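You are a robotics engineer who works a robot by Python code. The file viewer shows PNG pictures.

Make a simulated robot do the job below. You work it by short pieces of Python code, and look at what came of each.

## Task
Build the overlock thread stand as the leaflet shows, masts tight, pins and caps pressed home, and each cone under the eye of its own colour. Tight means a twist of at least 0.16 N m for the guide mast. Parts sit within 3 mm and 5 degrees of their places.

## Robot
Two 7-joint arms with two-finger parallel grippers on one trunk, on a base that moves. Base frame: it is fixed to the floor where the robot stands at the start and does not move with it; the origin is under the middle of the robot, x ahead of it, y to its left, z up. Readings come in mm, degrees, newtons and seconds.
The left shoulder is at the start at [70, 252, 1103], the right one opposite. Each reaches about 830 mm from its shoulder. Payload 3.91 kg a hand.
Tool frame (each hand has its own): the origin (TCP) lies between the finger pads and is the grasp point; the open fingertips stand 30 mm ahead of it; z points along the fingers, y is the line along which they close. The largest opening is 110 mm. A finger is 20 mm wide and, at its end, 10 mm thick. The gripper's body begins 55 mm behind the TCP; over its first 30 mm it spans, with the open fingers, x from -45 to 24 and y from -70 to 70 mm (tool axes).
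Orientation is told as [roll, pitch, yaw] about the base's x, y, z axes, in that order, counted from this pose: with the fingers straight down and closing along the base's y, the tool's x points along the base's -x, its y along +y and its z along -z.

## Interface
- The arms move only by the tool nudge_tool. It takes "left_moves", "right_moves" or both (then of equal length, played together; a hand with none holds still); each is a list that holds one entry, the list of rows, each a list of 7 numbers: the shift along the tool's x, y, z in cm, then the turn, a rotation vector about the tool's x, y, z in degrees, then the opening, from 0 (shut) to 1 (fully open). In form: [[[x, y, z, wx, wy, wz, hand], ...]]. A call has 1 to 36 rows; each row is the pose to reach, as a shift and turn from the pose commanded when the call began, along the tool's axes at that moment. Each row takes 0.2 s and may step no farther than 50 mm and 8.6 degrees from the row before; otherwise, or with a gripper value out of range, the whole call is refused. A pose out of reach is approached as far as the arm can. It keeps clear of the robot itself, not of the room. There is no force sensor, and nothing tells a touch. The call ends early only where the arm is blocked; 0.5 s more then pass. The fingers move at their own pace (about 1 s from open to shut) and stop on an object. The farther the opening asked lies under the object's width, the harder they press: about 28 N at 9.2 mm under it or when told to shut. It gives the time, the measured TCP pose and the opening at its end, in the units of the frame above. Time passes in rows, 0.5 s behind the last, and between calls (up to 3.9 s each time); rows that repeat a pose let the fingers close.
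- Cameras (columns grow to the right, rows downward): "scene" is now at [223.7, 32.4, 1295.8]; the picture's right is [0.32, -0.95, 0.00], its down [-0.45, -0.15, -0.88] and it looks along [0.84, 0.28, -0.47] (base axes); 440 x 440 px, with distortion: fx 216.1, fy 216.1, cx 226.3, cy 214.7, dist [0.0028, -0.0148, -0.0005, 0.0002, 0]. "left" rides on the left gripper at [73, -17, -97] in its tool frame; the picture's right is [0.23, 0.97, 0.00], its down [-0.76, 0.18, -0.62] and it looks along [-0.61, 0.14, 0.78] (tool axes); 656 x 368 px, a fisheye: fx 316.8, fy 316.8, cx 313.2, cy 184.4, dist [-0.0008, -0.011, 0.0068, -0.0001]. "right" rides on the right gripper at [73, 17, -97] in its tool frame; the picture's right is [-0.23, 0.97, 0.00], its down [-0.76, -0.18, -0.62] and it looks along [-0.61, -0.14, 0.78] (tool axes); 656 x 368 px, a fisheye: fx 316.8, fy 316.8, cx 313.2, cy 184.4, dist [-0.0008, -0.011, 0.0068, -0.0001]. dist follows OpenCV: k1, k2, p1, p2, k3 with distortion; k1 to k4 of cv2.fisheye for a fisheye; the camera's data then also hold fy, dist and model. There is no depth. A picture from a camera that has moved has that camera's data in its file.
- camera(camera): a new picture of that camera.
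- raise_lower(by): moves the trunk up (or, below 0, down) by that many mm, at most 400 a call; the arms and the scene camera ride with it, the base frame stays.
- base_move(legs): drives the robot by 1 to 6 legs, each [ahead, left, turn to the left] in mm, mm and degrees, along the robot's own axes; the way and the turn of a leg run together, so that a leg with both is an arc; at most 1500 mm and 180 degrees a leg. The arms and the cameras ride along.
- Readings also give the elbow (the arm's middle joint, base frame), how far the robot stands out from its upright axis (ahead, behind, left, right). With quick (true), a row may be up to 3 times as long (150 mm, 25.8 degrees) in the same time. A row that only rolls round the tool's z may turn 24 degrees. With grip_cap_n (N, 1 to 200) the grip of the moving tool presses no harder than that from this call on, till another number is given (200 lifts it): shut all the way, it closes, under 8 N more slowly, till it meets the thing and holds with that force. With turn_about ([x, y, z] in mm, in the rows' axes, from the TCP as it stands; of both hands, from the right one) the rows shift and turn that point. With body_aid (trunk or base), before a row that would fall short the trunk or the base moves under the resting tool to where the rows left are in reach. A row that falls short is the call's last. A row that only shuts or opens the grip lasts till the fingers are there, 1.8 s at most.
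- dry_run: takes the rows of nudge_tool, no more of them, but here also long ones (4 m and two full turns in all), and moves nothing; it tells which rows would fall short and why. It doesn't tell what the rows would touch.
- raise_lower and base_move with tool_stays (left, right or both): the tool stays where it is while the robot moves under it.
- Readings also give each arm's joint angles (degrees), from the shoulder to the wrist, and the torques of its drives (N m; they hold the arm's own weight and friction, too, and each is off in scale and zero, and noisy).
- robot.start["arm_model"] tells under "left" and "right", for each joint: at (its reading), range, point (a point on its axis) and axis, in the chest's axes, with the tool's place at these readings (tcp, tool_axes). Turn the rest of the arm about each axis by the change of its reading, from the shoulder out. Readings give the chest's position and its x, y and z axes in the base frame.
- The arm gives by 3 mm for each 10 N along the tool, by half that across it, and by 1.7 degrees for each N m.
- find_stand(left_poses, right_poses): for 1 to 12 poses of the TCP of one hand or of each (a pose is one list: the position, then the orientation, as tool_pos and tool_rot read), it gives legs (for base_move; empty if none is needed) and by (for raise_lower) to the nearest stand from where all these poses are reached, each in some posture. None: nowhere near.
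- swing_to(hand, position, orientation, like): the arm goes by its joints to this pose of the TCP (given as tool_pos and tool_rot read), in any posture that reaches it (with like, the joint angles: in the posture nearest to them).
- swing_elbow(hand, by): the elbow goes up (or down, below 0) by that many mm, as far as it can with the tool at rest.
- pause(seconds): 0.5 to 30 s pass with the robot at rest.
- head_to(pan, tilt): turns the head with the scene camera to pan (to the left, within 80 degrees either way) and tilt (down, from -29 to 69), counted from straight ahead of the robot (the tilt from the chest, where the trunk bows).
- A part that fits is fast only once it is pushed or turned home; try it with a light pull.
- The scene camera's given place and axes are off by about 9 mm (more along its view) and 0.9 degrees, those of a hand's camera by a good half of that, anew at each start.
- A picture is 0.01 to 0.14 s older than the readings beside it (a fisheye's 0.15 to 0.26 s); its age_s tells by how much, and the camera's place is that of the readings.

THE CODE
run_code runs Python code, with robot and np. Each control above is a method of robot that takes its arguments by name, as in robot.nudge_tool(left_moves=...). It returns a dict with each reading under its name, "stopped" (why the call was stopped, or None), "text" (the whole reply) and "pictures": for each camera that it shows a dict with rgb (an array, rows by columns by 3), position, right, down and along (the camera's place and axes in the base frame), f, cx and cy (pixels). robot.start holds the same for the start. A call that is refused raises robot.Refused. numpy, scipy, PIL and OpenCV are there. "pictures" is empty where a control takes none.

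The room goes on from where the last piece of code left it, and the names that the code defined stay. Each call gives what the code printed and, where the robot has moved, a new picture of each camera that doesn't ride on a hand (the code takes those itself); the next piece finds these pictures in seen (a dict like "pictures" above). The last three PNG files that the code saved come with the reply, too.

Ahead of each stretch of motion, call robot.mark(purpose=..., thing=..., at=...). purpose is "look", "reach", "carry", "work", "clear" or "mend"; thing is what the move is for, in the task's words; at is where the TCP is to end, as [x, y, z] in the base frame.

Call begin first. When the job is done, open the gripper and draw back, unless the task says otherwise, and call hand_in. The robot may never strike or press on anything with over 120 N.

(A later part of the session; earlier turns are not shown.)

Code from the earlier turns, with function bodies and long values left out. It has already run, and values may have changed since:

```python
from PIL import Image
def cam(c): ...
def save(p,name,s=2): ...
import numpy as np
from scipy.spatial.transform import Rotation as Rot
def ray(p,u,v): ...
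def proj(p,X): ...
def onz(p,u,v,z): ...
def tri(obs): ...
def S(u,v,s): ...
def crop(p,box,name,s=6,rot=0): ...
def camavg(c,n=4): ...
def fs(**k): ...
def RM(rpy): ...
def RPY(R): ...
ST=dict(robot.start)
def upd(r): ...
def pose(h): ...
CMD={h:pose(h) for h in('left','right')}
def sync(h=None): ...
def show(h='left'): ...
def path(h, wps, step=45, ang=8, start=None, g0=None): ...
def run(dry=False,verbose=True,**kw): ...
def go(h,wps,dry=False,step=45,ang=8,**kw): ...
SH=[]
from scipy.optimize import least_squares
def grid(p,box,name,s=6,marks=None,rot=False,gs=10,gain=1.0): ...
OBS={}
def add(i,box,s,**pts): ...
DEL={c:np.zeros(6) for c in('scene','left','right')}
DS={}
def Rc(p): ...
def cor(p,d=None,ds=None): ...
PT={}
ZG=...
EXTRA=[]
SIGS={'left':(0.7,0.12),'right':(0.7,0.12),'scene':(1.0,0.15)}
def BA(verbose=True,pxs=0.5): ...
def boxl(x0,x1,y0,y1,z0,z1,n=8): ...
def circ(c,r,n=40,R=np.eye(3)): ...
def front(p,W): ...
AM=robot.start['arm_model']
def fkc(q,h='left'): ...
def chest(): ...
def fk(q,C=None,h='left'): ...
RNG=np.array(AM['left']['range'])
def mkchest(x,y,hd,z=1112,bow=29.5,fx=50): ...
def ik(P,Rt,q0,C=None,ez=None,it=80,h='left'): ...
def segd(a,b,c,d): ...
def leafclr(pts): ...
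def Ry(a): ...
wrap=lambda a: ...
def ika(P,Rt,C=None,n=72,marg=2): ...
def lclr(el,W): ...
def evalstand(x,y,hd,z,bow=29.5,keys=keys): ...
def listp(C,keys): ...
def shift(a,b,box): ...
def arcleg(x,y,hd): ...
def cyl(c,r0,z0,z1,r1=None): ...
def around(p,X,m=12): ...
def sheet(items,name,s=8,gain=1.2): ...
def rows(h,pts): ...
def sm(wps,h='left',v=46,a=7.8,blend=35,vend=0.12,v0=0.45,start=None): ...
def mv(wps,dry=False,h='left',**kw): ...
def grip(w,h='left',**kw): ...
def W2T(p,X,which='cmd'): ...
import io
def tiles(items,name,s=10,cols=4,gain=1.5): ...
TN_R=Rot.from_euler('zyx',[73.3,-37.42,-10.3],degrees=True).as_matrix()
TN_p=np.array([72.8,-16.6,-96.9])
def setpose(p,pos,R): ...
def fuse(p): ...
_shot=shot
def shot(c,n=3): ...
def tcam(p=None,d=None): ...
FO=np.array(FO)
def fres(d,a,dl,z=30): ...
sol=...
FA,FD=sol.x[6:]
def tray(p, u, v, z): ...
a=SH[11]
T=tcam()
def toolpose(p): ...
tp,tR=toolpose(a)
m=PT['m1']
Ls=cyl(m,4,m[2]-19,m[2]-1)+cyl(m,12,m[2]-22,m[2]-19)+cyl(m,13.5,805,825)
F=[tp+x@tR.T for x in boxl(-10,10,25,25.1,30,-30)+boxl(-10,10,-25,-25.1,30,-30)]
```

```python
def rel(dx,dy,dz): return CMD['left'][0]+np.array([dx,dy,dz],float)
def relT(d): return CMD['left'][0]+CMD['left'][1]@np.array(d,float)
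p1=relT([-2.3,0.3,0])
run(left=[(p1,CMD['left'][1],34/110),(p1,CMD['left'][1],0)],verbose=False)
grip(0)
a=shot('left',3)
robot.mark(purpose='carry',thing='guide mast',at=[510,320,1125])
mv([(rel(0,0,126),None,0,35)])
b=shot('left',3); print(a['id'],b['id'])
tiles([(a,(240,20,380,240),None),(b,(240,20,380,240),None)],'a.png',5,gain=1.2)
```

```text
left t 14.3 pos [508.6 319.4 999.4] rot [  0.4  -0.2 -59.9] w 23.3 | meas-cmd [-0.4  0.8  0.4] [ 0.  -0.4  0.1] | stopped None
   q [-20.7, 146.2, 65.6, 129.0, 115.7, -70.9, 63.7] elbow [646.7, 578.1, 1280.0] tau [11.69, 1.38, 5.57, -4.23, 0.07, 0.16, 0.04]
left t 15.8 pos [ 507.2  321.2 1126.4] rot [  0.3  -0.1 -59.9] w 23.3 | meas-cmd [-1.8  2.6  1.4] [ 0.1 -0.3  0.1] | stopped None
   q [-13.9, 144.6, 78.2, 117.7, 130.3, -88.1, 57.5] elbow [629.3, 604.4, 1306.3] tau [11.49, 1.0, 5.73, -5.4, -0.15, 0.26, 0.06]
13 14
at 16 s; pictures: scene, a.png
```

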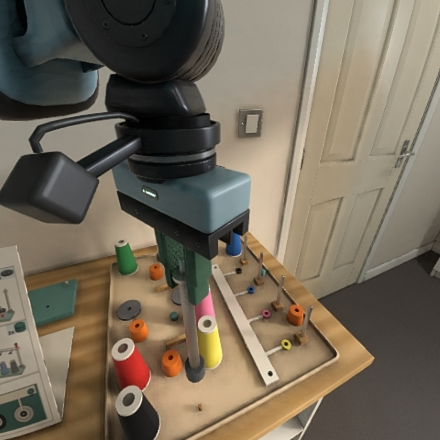

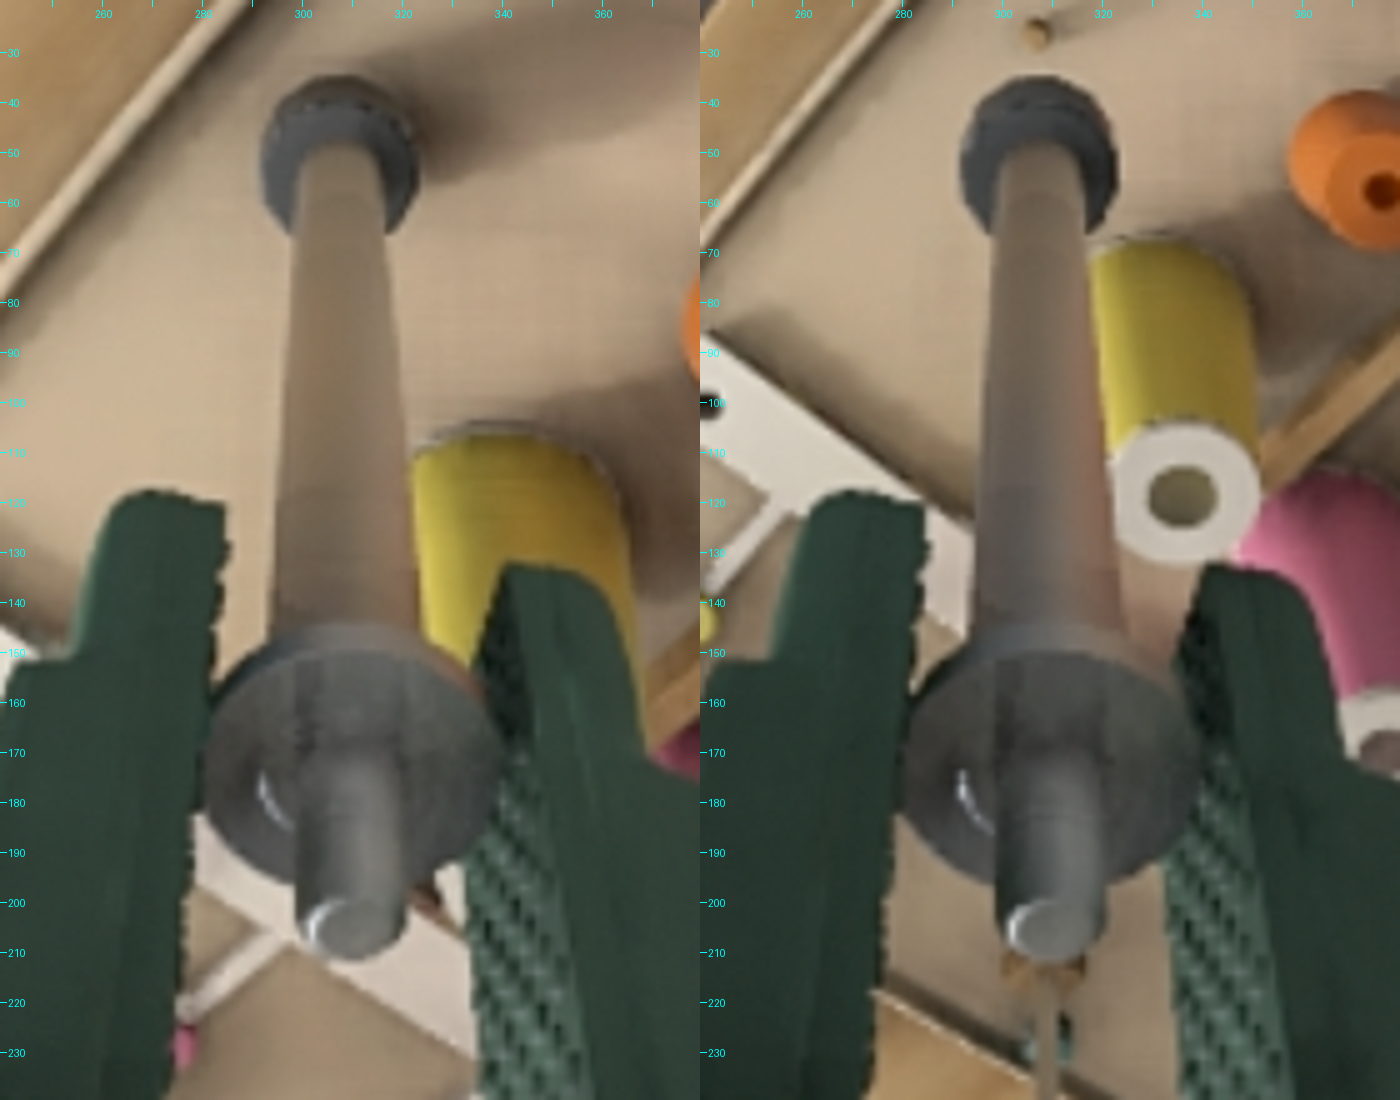

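```python
def frames(q,C=None):
    cp,cR=C if C is not None else chest(); m=AM['left']; R=np.eye(3); t=np.zeros(3); out=[]
    p,Rt,pts,ax=fk(q,C)
    u=pts[5]-pts[4]; u/=np.linalg.norm(u); y4=ax[3]; y6=ax[5]
    return pts,u,y4,y6
q12=[-19.6,146.4,64.6,129.4,116.4,-70.1,63.4]
pts,u,y4,y6=frames(q12); s12=cor(SH[12],ds=DS[10])
Rf=np.array([np.cross(y6,u),y6,u]).T
M=[]
for d,r_ in [(0,45),(60,45),(110,60),(160,60),(209,60)]:
    M.append(proj(s12,front(s12,circ(pts[5]-u*d,r_,60,Rf))))
M.append(proj(s12,np.linspace(pts[5],pts[4],10)))
Rw=np.array([u,np.cross(y6,u),y6]).T
M+= [proj(s12,circ(pts[5]+y6*k,40,40,Rw)) for k in(-30,30)]
grid(SH[12],(0,40,280,400),'a.png',3,M,gs=20,gain=1.4)
print(Rf.T,pts)
```

```text
[[-0.2 -0.3  0.9]
 [-0.8  0.5 -0. ]
 [-0.5 -0.8 -0.3]] [[ 318.9  549.7 1102.9]
 [ 363.7  603.4 1102.9]
 [ 447.5  605.5 1157.2]
 [ 643.6  580.5 1283.9]
 [ 613.   484.7 1262.8]
 [ 505.7  320.5 1191. ]
 [ 506.1  320.6 1135.9]]
at 16 s; pictures: a.png
```

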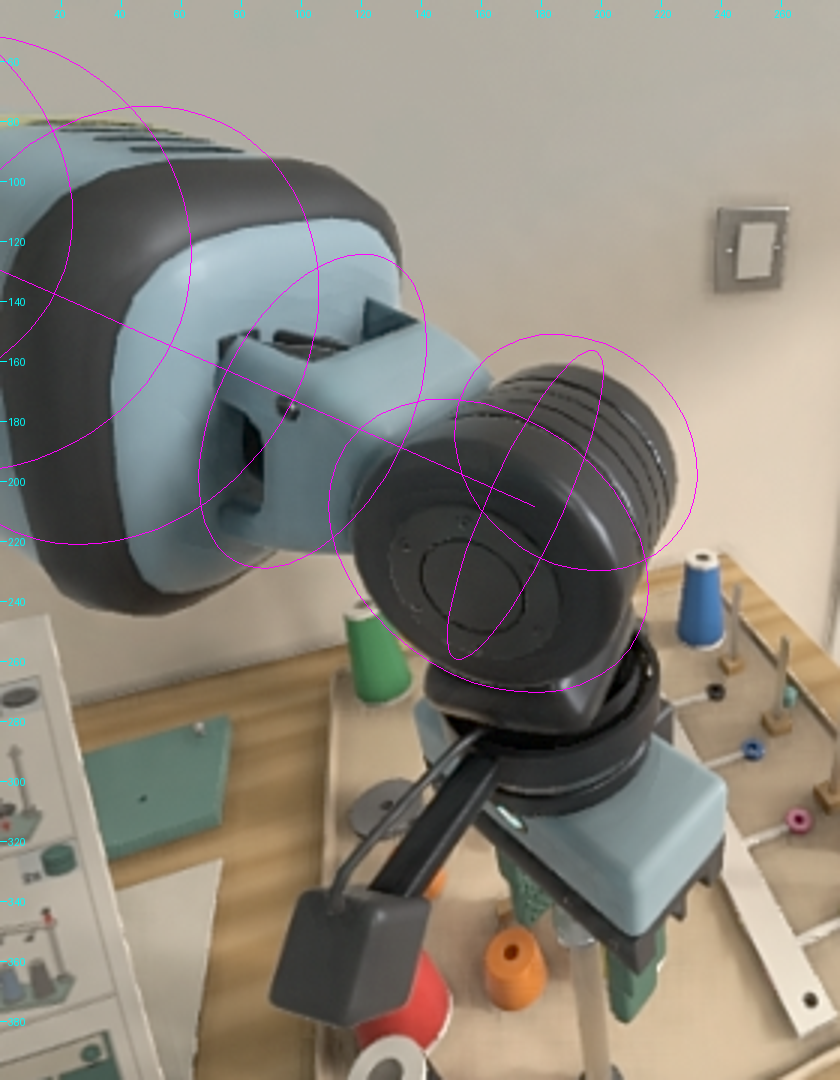

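```python
W=[([770,410,1126],-10,0),([845,560,1110],40,0),([845,690,1075],65,0)]
mv(W,dry=True,v=40)
mv(W+[([850,880,1050],100,0),([878,903,1000],110,0)],dry=True)
```

```text
every row is in reach
every row is in reach
at 16 s; pictures: scene
```

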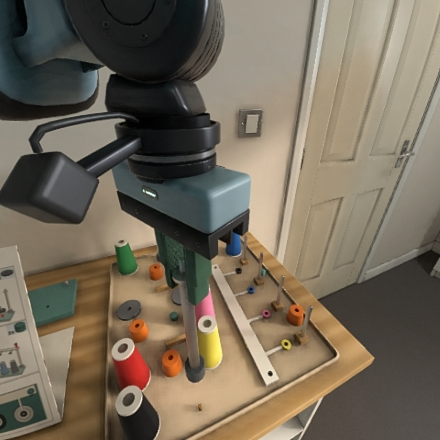

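```python
robot.mark(purpose='carry',thing='guide mast',at=[878,903,1012])
mv(W,v=40)
a=shot('left',3); print(a['id'])
def arminfo():
    q=ST['left_joint angles']; pts=fk(q)[2]; print('   leaflet clearance of axis: forearm %.0f upper %.0f'%(lclr(pts[3],pts[5]),lclr(pts[1],pts[3])),'chest',ST['chest position'])
arminfo()
grid(a,(0,0,656,300),'a.png',2,[proj(cor(a),PT[n]) for n in ('h3','h4','sR','lTL')],gs=20)
```

```text
left t 19.9 pos [ 843.2  690.9 1073.7] rot [-0.1  0.2 65.1] w 23.3 | meas-cmd [-1.8  0.9 -1.3] [-0.2 -0.   0.1] | stopped None
   q [3.2, 93.4, 51.4, 85.0, 91.1, -115.0, 102.4] elbow [601.6, 833.8, 1136.2] tau [7.66, 15.81, 7.41, -0.55, -0.1, 0.2, 0.04]
15
   leaflet clearance of axis: forearm 109 upper 122 chest [188.9, 422.6, 1113.1]
at 20 s; pictures: scene, a.png
```

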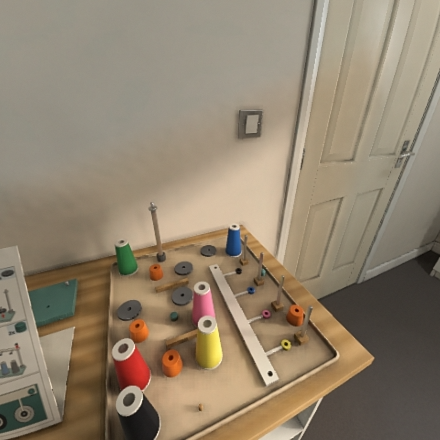

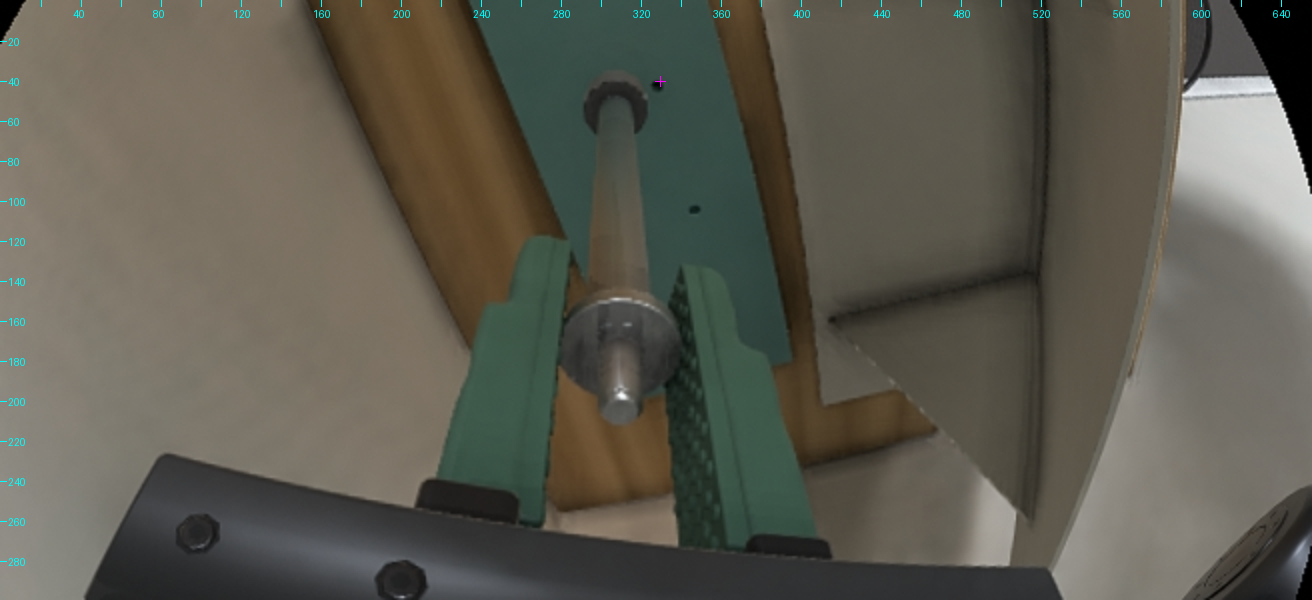

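```python
def simik(q0,pts,C=None,w=None,sub=4,lim=True,pull=None):
    q=np.array(q0,float); w=np.ones(7) if w is None else np.array(w,float); out=[]
    p0,R0_=fk(q,C)[:2]
    for P_,Rt,g in pts:
        rv=Rot.from_matrix(R0_.T@Rt).as_rotvec()
        for t in np.linspace(0,1,sub+1)[1:]:
            Pt=p0+(P_-p0)*t; Rr=R0_@Rot.from_rotvec(rv*t).as_matrix()
            for k in range(4):
                p,R,pp,ax=fk(q,C)
                e=np.concatenate([(Pt-p),300*Rot.from_matrix(Rr@R.T).as_rotvec()]); J=np.concatenate([np.cross(ax,p-pp).T,300*ax.T]); ww=w.copy()
                for _ in range(3):
                    dq=np.degrees(ww*(J.T@np.linalg.solve((J*ww)@J.T+10*np.eye(6),e)))
                    bad=((q+dq<RNG[:,0])|(q+dq>RNG[:,1]))&(ww>0)
                    if not bad.any(): break
                    ww[bad]=0
                q=np.clip(q+dq,RNG[:,0],RNG[:,1])
        p0,R0_=P_,Rt; out.append(q.copy())
    return np.array(out)
C0=(np.array([53.7,0,1112.3]),np.array(robot.start['chest axes']).T)
tests=[(AM['left']['at'],C0,[([420,715,1060],[0,-45,-8],0)],[87.6,105.9,-54,77.7,123.7,-59.5,-39.2]),
([87.6,105.9,-54,77.7,123.7,-59.5,-39.2],C0,[([385,400,1110],[0,-20,-15],0)],[50.3,111.7,3,124.8,114.7,-78.8,18.6]),
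([50.3,111.7,3,124.8,114.7,-78.8,18.6],C0,[([350,135,1120],[0,0,-20],0)],[0.6,146.8,61.5,121.1,137.6,-77.6,49.2]),
([0.6,146.7,61.5,121.1,137.7,-77.6,49.2],chest(),[([507,320,1060],-60,0),([507,320,999],-60,0)],[-19.6,146.4,64.6,129.4,116.4,-70.1,63.4]),
([-20.7,146.2,65.6,129,115.7,-70.9,63.7],chest(),[([507,320,1126],-60,0)],[-13.9,144.6,78.2,117.7,130.3,-88.1,57.5]),
([-13.9,144.6,78.2,117.7,130.3,-88.1,57.5],chest(),W,[3.2,93.4,51.4,85,91.1,-115,102.4])]
for q0_,C,wp,q1 in tests:
    st=fk(q0_,C)[:2]; Q=simik(q0_,sm(wp,start=st),C); print(Q[-1].round(),np.array(q1).round(),fk(Q[-1],C)[2][3],fk(q1,C)[2][3])
```

```text
[ 89. 106. -54.  78. 123. -60. -38.] [ 88. 106. -54.  78. 124. -60. -39.] [  23.4  579.1 1150.9] [  22.9  578.7 1153.4]
[ 50. 112.   3. 124. 115. -79.  18.] [ 50. 112.   3. 125. 115. -79.  19.] [  55.   560.1 1230.8] [  55.   560.6 1229.5]
[  2. 147.  61. 121. 139. -77.  49.] [  1. 147.  62. 121. 138. -78.  49.] [ 221.   411.9 1354.7] [ 225.4  412.2 1351.8]
[-19. 147.  63. 129. 117. -69.  63.] [-20. 146.  65. 129. 116. -70.  63.] [ 641.6  580.  1286.9] [ 643.3  582.3 1284.6]
[-11. 145.  75. 118. 132. -86.  56.] [-14. 145.  78. 118. 130. -88.  58.] [ 619.9  607.3 1317.6] [ 627.4  605.  1308.3]
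[   2.   94.   52.   84.   91. -115.  102.] [   3.   93.   51.   85.   91. -115.  102.] [ 604.4  834.3 1136.5] [ 603.   836.1 1133.5]
at 20 s; pictures: none, as the robot has not moved
```

```python
def leafpts():
    A,B,C_,D=PT['lBR'],PT['lBL'],PT['lTL'],PT['lTR']; o=[]
    for t in np.linspace(0,1,28):
        a=A+(D-A)*t; b=B+(C_-B)*t; o.append(np.linspace(a,b,44))
    # fins and foot behind the board, as a closed wedge
    E0=np.array([745,590,803.]); E1=np.array([725,930,803.]); T0=A+(D-A)*.85+(B-A)*.08; T1=B+(C_-B)*.85-(B-A)*.08
    for t in np.linspace(0,1,22): o.append(np.linspace(E0+(T0-E0)*t,E1+(T1-E1)*t,36))
    return np.vstack(o)
from scipy.spatial import cKDTree
LEAF=cKDTree(leafpts())
def wallclr(X,r): return np.minimum((1047-0.06*X[:,1])-X[:,0],(1003+0.06*X[:,0])-X[:,1])-r
OBST={}   # name: (x,y,ztop,radius)
def handsph(w=110):
    S_=[]
    for y in np.linspace(-40,40,5): S_+= [(-8,y,-70,17),(8,y,-70,17),(-8,y,-85,17),(8,y,-85,17)]
    S_+=[(-30,0,-72,15)]
    for s_ in(-1,1):
        S_+=[(x,s_*(w/2+8),z,8) for z in(-50,-35,-20,-5,8) for x in(-3,3)]+[(x,s_*(w/2+5),24,6) for x in(-5,5)]
    S_+=[(0,0,-115,38),(0,0,-145,40),(82,-19,-108,26),(55,-12,-115,12),(88,-20,-135,10)]
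    return np.array(S_,float)
def clear(q,w=50,C=None):
    p,R,pts,ax=fk(q,C); H=handsph(w); X=p+H[:,:3]@R.T; r=H[:,3]
    u=(pts[4]-pts[5])/209
    F=np.array([pts[5],pts[5]+u*45]+[pts[5]+u*d for d in(125,150,180,210,250,290)]+[pts[3]]+[pts[3]+(pts[1]-pts[3])*t for t in(.2,.4,.6)]); rf=np.array([50,45]+[66]*6+[70]*4)
    o={'leaf_hand':(LEAF.query(X)[0]-r).min(),'leaf_arm':(LEAF.query(F)[0]-rf).min(),'wall':min(wallclr(X,r).min(),wallclr(F,rf).min())}
    XA=np.vstack([X,F]); rA=np.concatenate([r,rf])
    for n,(x,y,zt,rr) in OBST.items():
        dh=np.maximum(np.hypot(XA[:,0]-x,XA[:,1]-y)-rr,0); dz=np.maximum(XA[:,2]-zt,0); o[n]=(np.hypot(dh,dz)-rA).min()
    return o
def check(pts,q0=None,C=None,skip=(),thr=45):
    Q=simik(ST['left_joint angles'] if q0 is None else q0,pts,C); o={}; err=0
    for k,(q,pt) in enumerate(zip(Q,pts)):
        err=max(err,np.linalg.norm(fk(q,C)[0]-pt[0]))
        for n,v in clear(q,pt[2]*110,C).items():
            if n not in skip and (n not in o or v<o[n][0]): o[n]=(round(float(v)),k)
    print('rows',len(pts),'err %.1f'%err,'q',Q[-1].round(),'elbow',fk(Q[-1],C)[2][3].round(),{n:v for n,v in o.items() if v[0]<thr or n=='leaf_arm'})
    return Q
def swing_sim(q,dz,C=None):
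    q=np.array(q,float); P_,Rt,pp,ax=fk(q,C); zt=pp[3,2]+dz
    for k in range(600):
        p,R,pp,ax=fk(q,C); e=np.concatenate([(P_-p),300*Rot.from_matrix(Rt@R.T).as_rotvec()]); J=np.concatenate([np.cross(ax,p-pp).T,300*ax.T])
        n=np.linalg.svd(J)[2][-1]; g=np.concatenate([np.cross(ax[:3],pp[3]-pp[:3])[:,2],np.zeros(4)])@n
        if abs(zt-pp[3,2])<1: break
        q2=q+np.degrees(np.linalg.pinv(J)@e+n*np.sign(g*(zt-pp[3,2]))*0.005)
        if np.any(q2<RNG[:,0]-.3) or np.any(q2>RNG[:,1]+.3): break
        q=q2
    return q
a=SH[15]; ca=cor(a)
grid(a,(300,20,380,120),'a.png',10,gain=1.5)
print(onz(ca,328,42,818),onz(ca,347,104.5,818),onz(ca,395,181,818))
W2=[([862,850,1045],95,0),([872,890,1030],110,0),([876,900,999],110,0)]
check(sm(W2))
for dz in(60,100,140):
    q=swing_sim(ST['left_joint angles'],dz); print(q.round()); check(sm(W2),q)
```

```text
[823.  700.4 818. ] [814.7 780.6 818. ] [763. 911. 818.]
rows 9 err 0.0 q [ 69.  99. -35.  54.  93. -98. 109.] elbow [ 573.  862. 1147.] {'leaf_arm': (34, 1)}
[  38.  105.    2.   85.  104. -102.  101.]
rows 9 err 0.0 q [ 60. 102. -33.  54.  99. -94. 108.] elbow [ 571.  860. 1161.] {'leaf_arm': (45, 8)}
[ 37. 113.  -7.  85. 113. -94.  98.]
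rows 9 err 0.0 q [ 48. 106. -32.  54. 110. -89. 107.] elbow [ 571.  854. 1184.] {'leaf_arm': (62, 8)}
[ 34. 122. -14.  85. 122. -85.  93.]
rows 9 err 0.0 q [ 38. 111. -35.  54. 122. -83. 104.] elbow [ 574.  842. 1210.] {'leaf_arm': (79, 8)}
at 20 s; pictures: a.png
```

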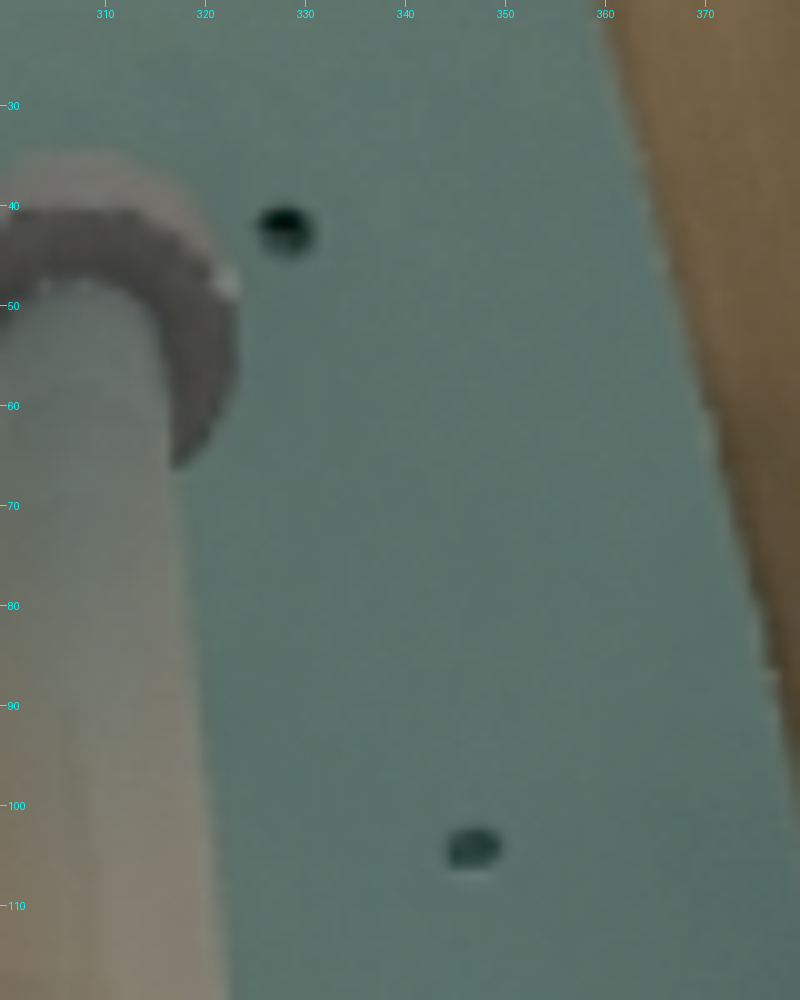

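```python
r=upd(robot.swing_elbow(hand='left',by=130)); show(); arminfo()
W2=[([838,875,1042],100,0)]
check(sm(W2)); mv(W2,v=35); arminfo()
a=shot('left',4); print(a['id'])
grid(a,(220,0,400,150),'a.png',8,[proj(cor(a),[863.4,903,826])],gain=1.6)
grid(a,(0,0,656,300),'b.png',2,gs=20,gain=1.3)
```

```text
left t 22.2 pos [ 843.7  690.7 1074.2] rot [-0.2  0.2 65. ] w 23.3 | meas-cmd [-1.3  0.7 -0.8] [-0.3 -0.1  0. ] | stopped None
   q [35.0, 119.2, -11.7, 84.9, 119.5, -87.5, 94.7] elbow [563.9, 820.7, 1262.1] tau [6.3, 15.47, 6.92, -4.4, -0.08, 0.13, -0.01]
   leaflet clearance of axis: forearm 199 upper 243 chest [189.0, 422.7, 1112.9]
rows 7 err 0.0 q [ 52. 119. -42.  69. 120. -85. 102.] elbow [ 530.  859. 1243.] {'leaf_arm': (112, 6)}
left t 24.2 pos [ 836.9  875.  1041.5] rot [-0.1  0.1 99.8] w 23.3 | meas-cmd [-1.1  0.  -0.5] [-0.1 -0.1 -0.2] | stopped None
   q [54.2, 118.4, -43.0, 69.7, 119.4, -85.6, 101.9] elbow [529.2, 861.5, 1237.2] tau [2.75, 17.8, 6.53, -4.82, -0.13, 0.14, 0.01]
   leaflet clearance of axis: forearm 170 upper 247 chest [188.9, 422.5, 1112.8]
16
at 24 s; pictures: scene, a.png, b.png
```

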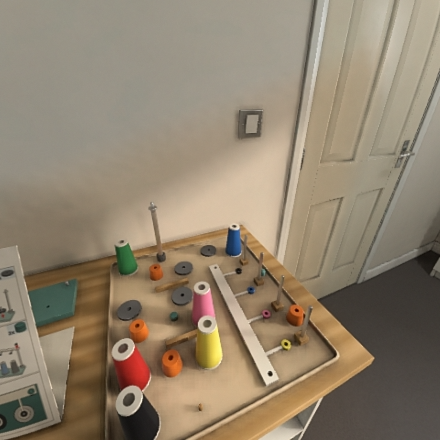

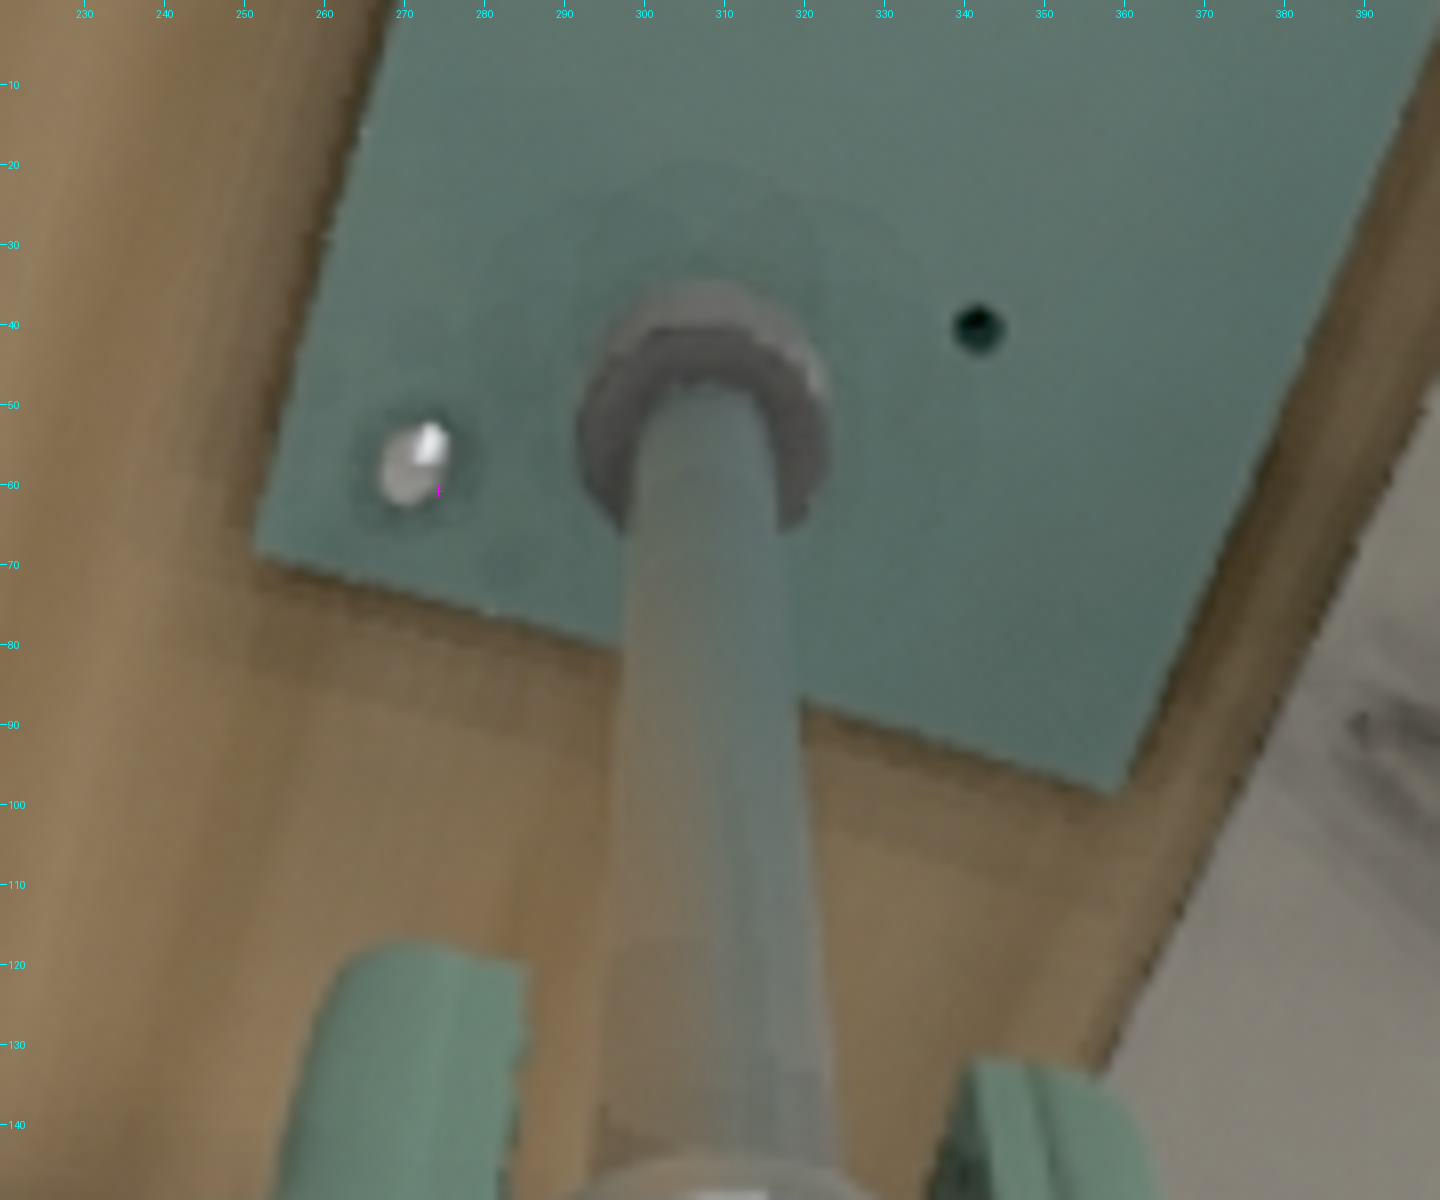

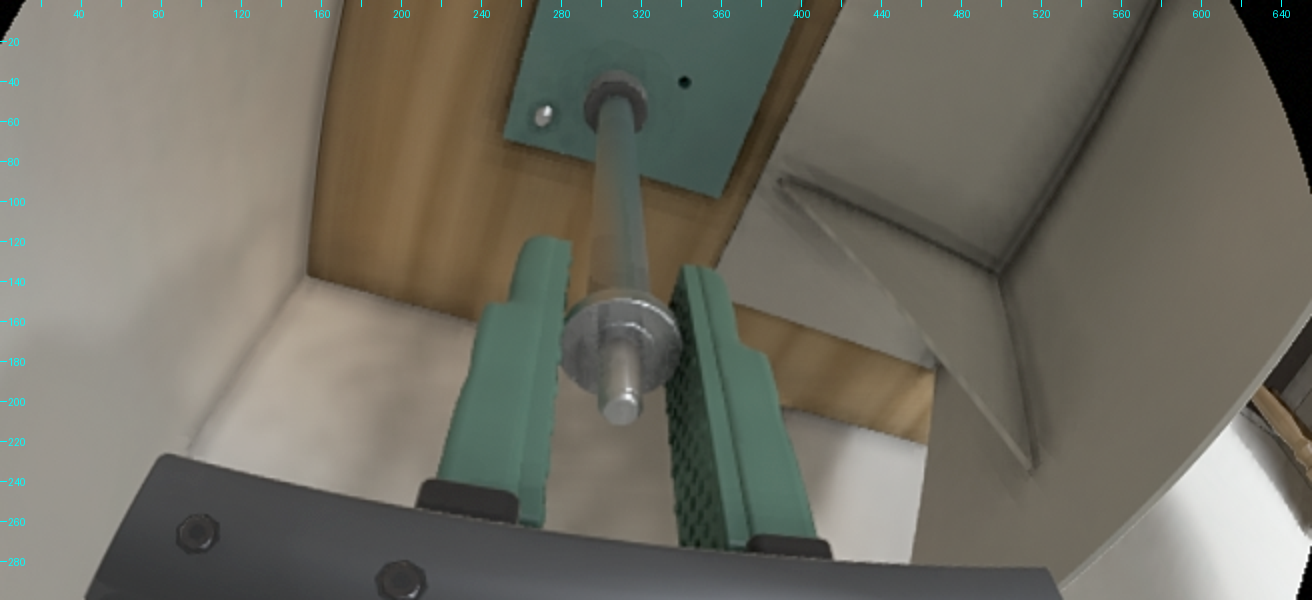

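```python
from scipy.ndimage import map_coordinates, gaussian_filter
def edges(img,uv,nrm,rng=2.5,sig=0.5):
    I=gaussian_filter(img.astype(float),(sig,sig,0)); t=np.arange(-rng-.5,rng+.51,.125)
    Pp=uv[:,None,:]+t[None,:,None]*nrm[:,None,:]
    V=np.stack([map_coordinates(I[...,c],[Pp[...,1],Pp[...,0]],order=3,mode='nearest') for c in range(3)],-1)
    G=np.linalg.norm(V[:,8:]-V[:,:-8],axis=2); tt=t[4:-4]; k=G.argmax(1); g=G.max(1)
    ok=(k>0)&(k<len(tt)-1)
    return uv+tt[k][:,None]*nrm,g*ok
def fitc(img,cm,c0,r,arcs=((0,360),),free='xy',rng=2.5,it=3,R=np.eye(3),gmin=3,ret=False):
    c=np.r_[np.array(c0,float),r]; th=np.radians(np.concatenate([np.arange(a,b,4.) for a,b in arcs])); idx=['xyzr'.index(k) for k in free]
    U=np.stack([np.cos(th),np.sin(th),0*th],1)@R.T; Tn=np.stack([-np.sin(th),np.cos(th),0*th],1)@R.T
    f=lambda c:proj(cm,c[:3]+c[3]*U)
    for i in range(it):
        uv=f(c); t=proj(cm,c[:3]+c[3]*U+.01*Tn)-uv; n=np.stack([t[:,1],-t[:,0]],1); n/=np.linalg.norm(n,axis=1)[:,None]
        E,g=edges(img,uv,n,rng if i==0 else min(rng,1.6)); w=np.clip(g/np.median(g[g>0]),0,1)*(g>gmin)
        def res(x):
            cc=c.copy(); cc[idx]=x; return ((f(cc)-E)*n).sum(1)*w
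        s=least_squares(res,c[idx],loss='cauchy',f_scale=.3); c[idx]=s.x
    rms=np.sqrt(np.median(s.fun[w>0]**2))
    return (c,E[w>0],rms) if ret else c
a=SH[16]; ca=cor(a); T=tcam()
for (i,n,u,v) in [(15,'h3',328,42.5),(15,'h2',347,104.3),(16,'h1',341.7,40.5)]:
    q=cor(SH[i]); c,E,rms=fitc(SH[i]['rgb'],q,onz(q,u,v,818),3.3,free='xyr',ret=True); OBS[(i,n)]=tuple(proj(q,c[:3])); print(n,c,np.round(OBS[(i,n)],2).tolist(),round(rms,2))
OBS[(16,'pFL')]=(359.2,99.2); OBS[(15,'pFL')]=(395,181); OBS[(16,'pBL')]=(250.8,68.7); OBS[(16,'sL')]=(270.6,58.8)
OBS[(9,'pFR')]=(420+612/5-.4,20+272/5-.4); OBS[(9,'pBR')]=(420+742/5-.4,20+513/5-.4)
OBS[(10,'pFR')]=(20+268/5-.4,215+483/5-.4); OBS[(10,'pBR')]=(20+281/5-.4,215+317/5-.4)
ZG['hole']=['h1','h2','h3','h4','pFL','pBL','pFR','pBR']
def platecon(X,D):
    h=[X['h%d'%i][:2] for i in(1,2,3,4)]; u=(h[0]-h[3])/np.linalg.norm(h[0]-h[3]); d=X['sL'][:2]-X['sR'][:2]
    return np.concatenate([h[0]-2*h[1]+h[2],h[1]-2*h[2]+h[3],[np.cross(u,d),u@(X['sL'][:2]+X['sR'][:2]-h[0]-h[3])]])/0.3
EXTRA[1:]=[platecon]
for n in ('h1','h2','pFL','pBL','pFR','pBR','sL'):
    i=[i for i,m in OBS if m==n][0]; PT[n]=onz(cor(SH[i]),*OBS[(i,n)],826 if n=='sL' else 818)
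BA(False)
for n in ['h1','h2','h3','h4','sL','sR','pFL','pBL','pFR','pBR']: print(n,PT[n],[(i,np.round(proj(cor(SH[i]),PT[n])-OBS[(i,m)],1).tolist()) for i,m in OBS if m==n])
print(np.linalg.norm(PT['sL']-PT['sR']),np.linalg.norm(PT['bh1']-PT['bh2']),np.linalg.norm(PT['h1']-PT['h4'])/3)
T=tcam()
for i in(14,15,16):
    print(i,fitc(SH[i]['rgb'],T,[0,0,194],13.5,[(-70,70)],'xy'),fitc(SH[i]['rgb'],T,[0,0,174],13.5,[(-130,-90),(90,130)],'xyr'),fitc(SH[i]['rgb'],T,[0,0,7],12,[(-50,50),(130,150),(210,230)],'xyz'))
```

```text
h3 [823.  701.3 818.    2.9] [328.11, 42.78] 0.09
h2 [814.8 780.4 818.    3. ] [346.85, 104.4] 0.14
h1 [808.8 859.5 818.    3.1] [341.85, 40.76] 0.11
scene [-5.06 16.94  9.63 -0.77  0.24 -0.48] +- [1.21 1.3  1.14 0.16 0.14 0.14]
left [-0.11 -2.92  3.41 -0.16  0.72  0.53] +- [0.27 0.26 0.25 0.1  0.1  0.07]
right [ 0.66  1.39 -5.03 -0.15 -0.25 -0.27] +- [1.43 1.25 1.59 0.15 0.14 0.12]
h1 [808.  860.1 816.6] [(16, [-0.0, 0.3])]
h2 [815.5 780.5 816.7] [(15, [-0.4, 0.1])]
h3 [823.  700.8 816.7] [(2, [-0.0, -0.5]), (4, [0.2, 0.2]), (7, [0.1, 0.2]), (15, [0.2, -0.2])]
h4 [830.5 621.2 816.6] [(2, [-0.5, 0.3]), (5, [0.0, -0.1]), (7, [0.2, 0.0]), (9, [0.4, -0.3]), (10, [-0.2, 0.0])]
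sL [867.1 902.4 824.8] [(16, [0.2, -0.1])]
sR [896.4 590.7 824.7] [(2, [-0.2, 0.2]), (4, [0.1, 0.4]), (5, [0.3, 0.8]), (7, [-0.2, 0.2]), (9, [-0.2, -0.2]), (10, [0.0, -0.0])]
pFL [763.  911.4 816.7] [(16, [-0.1, -0.0]), (15, [0.1, -0.0])]
pBL [883.  922.6 816.7] [(16, [-0.0, -0.0])]
pFR [788.9 558.4 816.7] [(9, [-0.2, 1.1]), (10, [-0.7, 1.1])]
pBR [914.3 573.  816.7] [(9, [-0.1, -0.1]), (10, [-0.0, -0.2])]
313.15954821549917 311.72958218686034 79.98629184890446
14 [  2.   -1.3 194.   13.5] [  1.5  -0.9 174.   13.4] [-0.   0.5  6.5 12. ]
15 [ -2.8   0.5 194.   13.5] [  1.3  -1.  174.   13.5] [-1.3  0.   8.4 12. ]
16 [ -3.   -0.2 194.   13.5] [  1.7  -0.9 174.   13.7] [ 1.6  0.1  4.6 12. ]
at 24 s; pictures: none, as the robot has not moved
```

```python
def tview(items,name,s=10,cols=3,gain=1.5):
    T=tcam(); tiles([(p,box,[proj(T,x) for x in Ls]) for p,box,Ls in items],name,s,cols,gain)
Ls=[circ([1.5,-0.9,174],13.5),circ([1.7,-1.0,194],13.5),circ([1.5,-0.9,174],7)]
tview([(SH[i],(285,28,330,72),Ls) for i in(13,14,16)],'a.png',12)
Ls=[circ([0,0.2,6.5],12),circ([0,0.2,9.5],12),circ([0,0.2,6.5],4),circ([-.2,0.3,-11.7],3)]
tview([(SH[i],(272,135,348,220),Ls) for i in(14,16)],'b.png',9)
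tp,tR=toolpose(SH[16]); print(tp,np.round(RPY(tR),2).tolist(),DS[16])
```

```text
[ 837.6  876.2 1042.1] [-0.08, 0.13, 99.75] [-0.3  0.1 -0.   0.   0.  -0. ]
at 24 s; pictures: a.png, b.png
```

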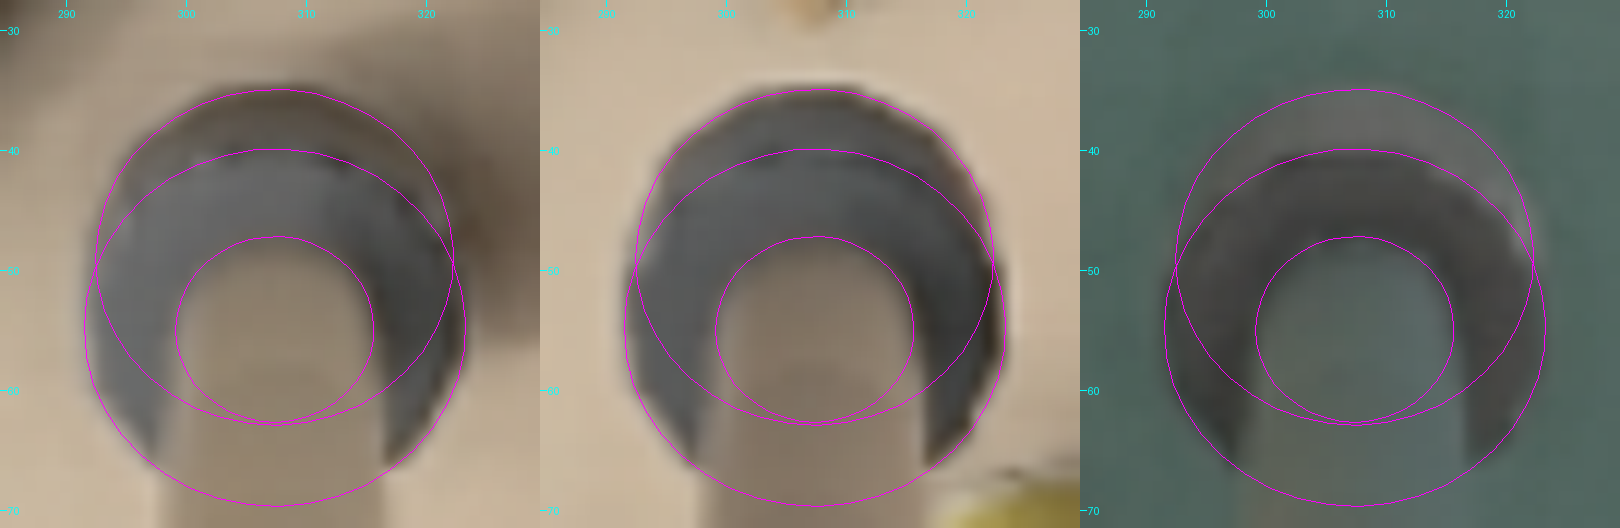

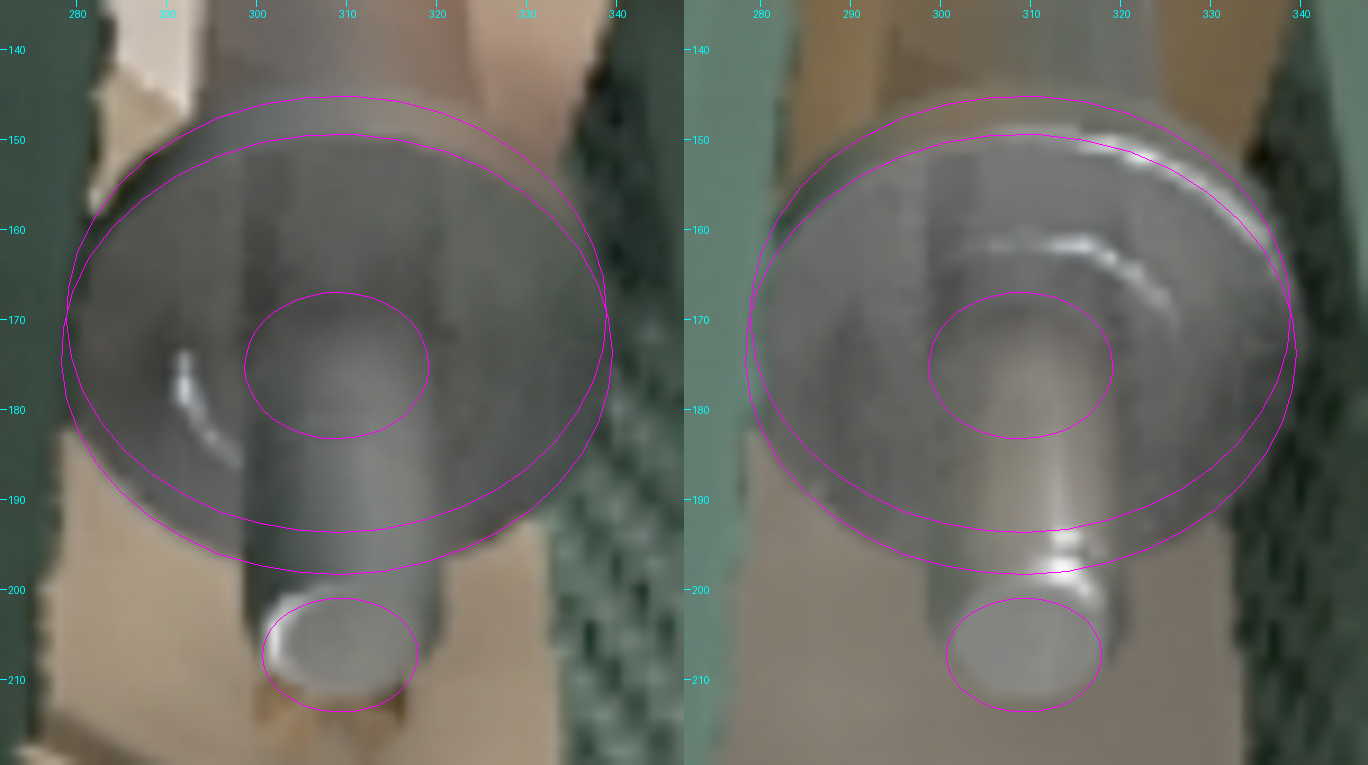

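```python
def anchor(p): CMD['left']=toolpose(p)
def held(X,pt,ax,yaw,base=None):
    ax=np.array(ax,float); ax/=np.linalg.norm(ax)
    Rcor=Rot.align_vectors([[0,0,1]],[ax])[0].as_matrix()
    R=RM([0,0,yaw])@Rcor
    return np.array(X,float)-R@np.array(pt,float),R
def hw(X,yaw,*rest):
    p,R=held(X,HP,HA_,yaw); e=RPY(R); e[2]+=360*round((yaw-e[2])/360); return (p,e)+tuple(rest)
HP=np.array([1.7,-1.0,194]); HA_=HP-np.array([0,0.2,6.5])
anchor(SH[16]); sL=PT['sL'].copy()
W=[hw([sL[0],sL[1],836],115,0,20),hw([sL[0],sL[1],828],115,0,8)]
check(sm(W,blend=6)); mv(W,blend=6)
def loc(p,names,guess=None,ds0=None,rng=3,show=True):
    """relocalise a left shot (translation only) on plate holes; returns tool pose"""
    q=cor(p); o=[]
    for n in names:
        c,E,rms=fitc(p['rgb'],q,PT[n],3.0,free='xy',rng=rng,ret=True); o.append(c[:3]-PT[n])
        if show: print('  ',n,np.round(c[:3]-PT[n],2).tolist(),round(rms,2))
    return np.array(o)
a=shot('left',4); print(a['id']); tp,tR=toolpose(a); print('foot',tp+tR@HP,'stud',sL); loc(a,['h1'])
grid(a,(240,0,420,130),'a.png',8,[proj(cor(a),PT[n]) for n in('sL','h1','pBL','pFL')],gain=1.6)
```

```text
rows 5 err 0.0 q [ 43. 112. -34.  55. 118. -88. 110.] elbow [ 565.  847. 1214.] {'leaf_arm': (90, 4)}
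left t 25.4 pos [ 864.7  902.9 1023.4] rot [  0.6  -0.4 115.5] w 23.3 | meas-cmd [-2.6  0.4  1.4] [-0.2  0.2  0.5] | stopped None
   q [43.5, 111.9, -34.6, 54.8, 118.2, -88.1, 110.2] elbow [564.5, 847.3, 1214.4] tau [2.42, 17.78, 4.85, -4.24, -0.21, 0.31, 0.02]
17
foot [864.1 902.7 830. ] stud [867.1 902.4 824.8]
   h1 [-0.14, -1.64, 0.0] 0.22
at 25 s; pictures: scene, a.png
```

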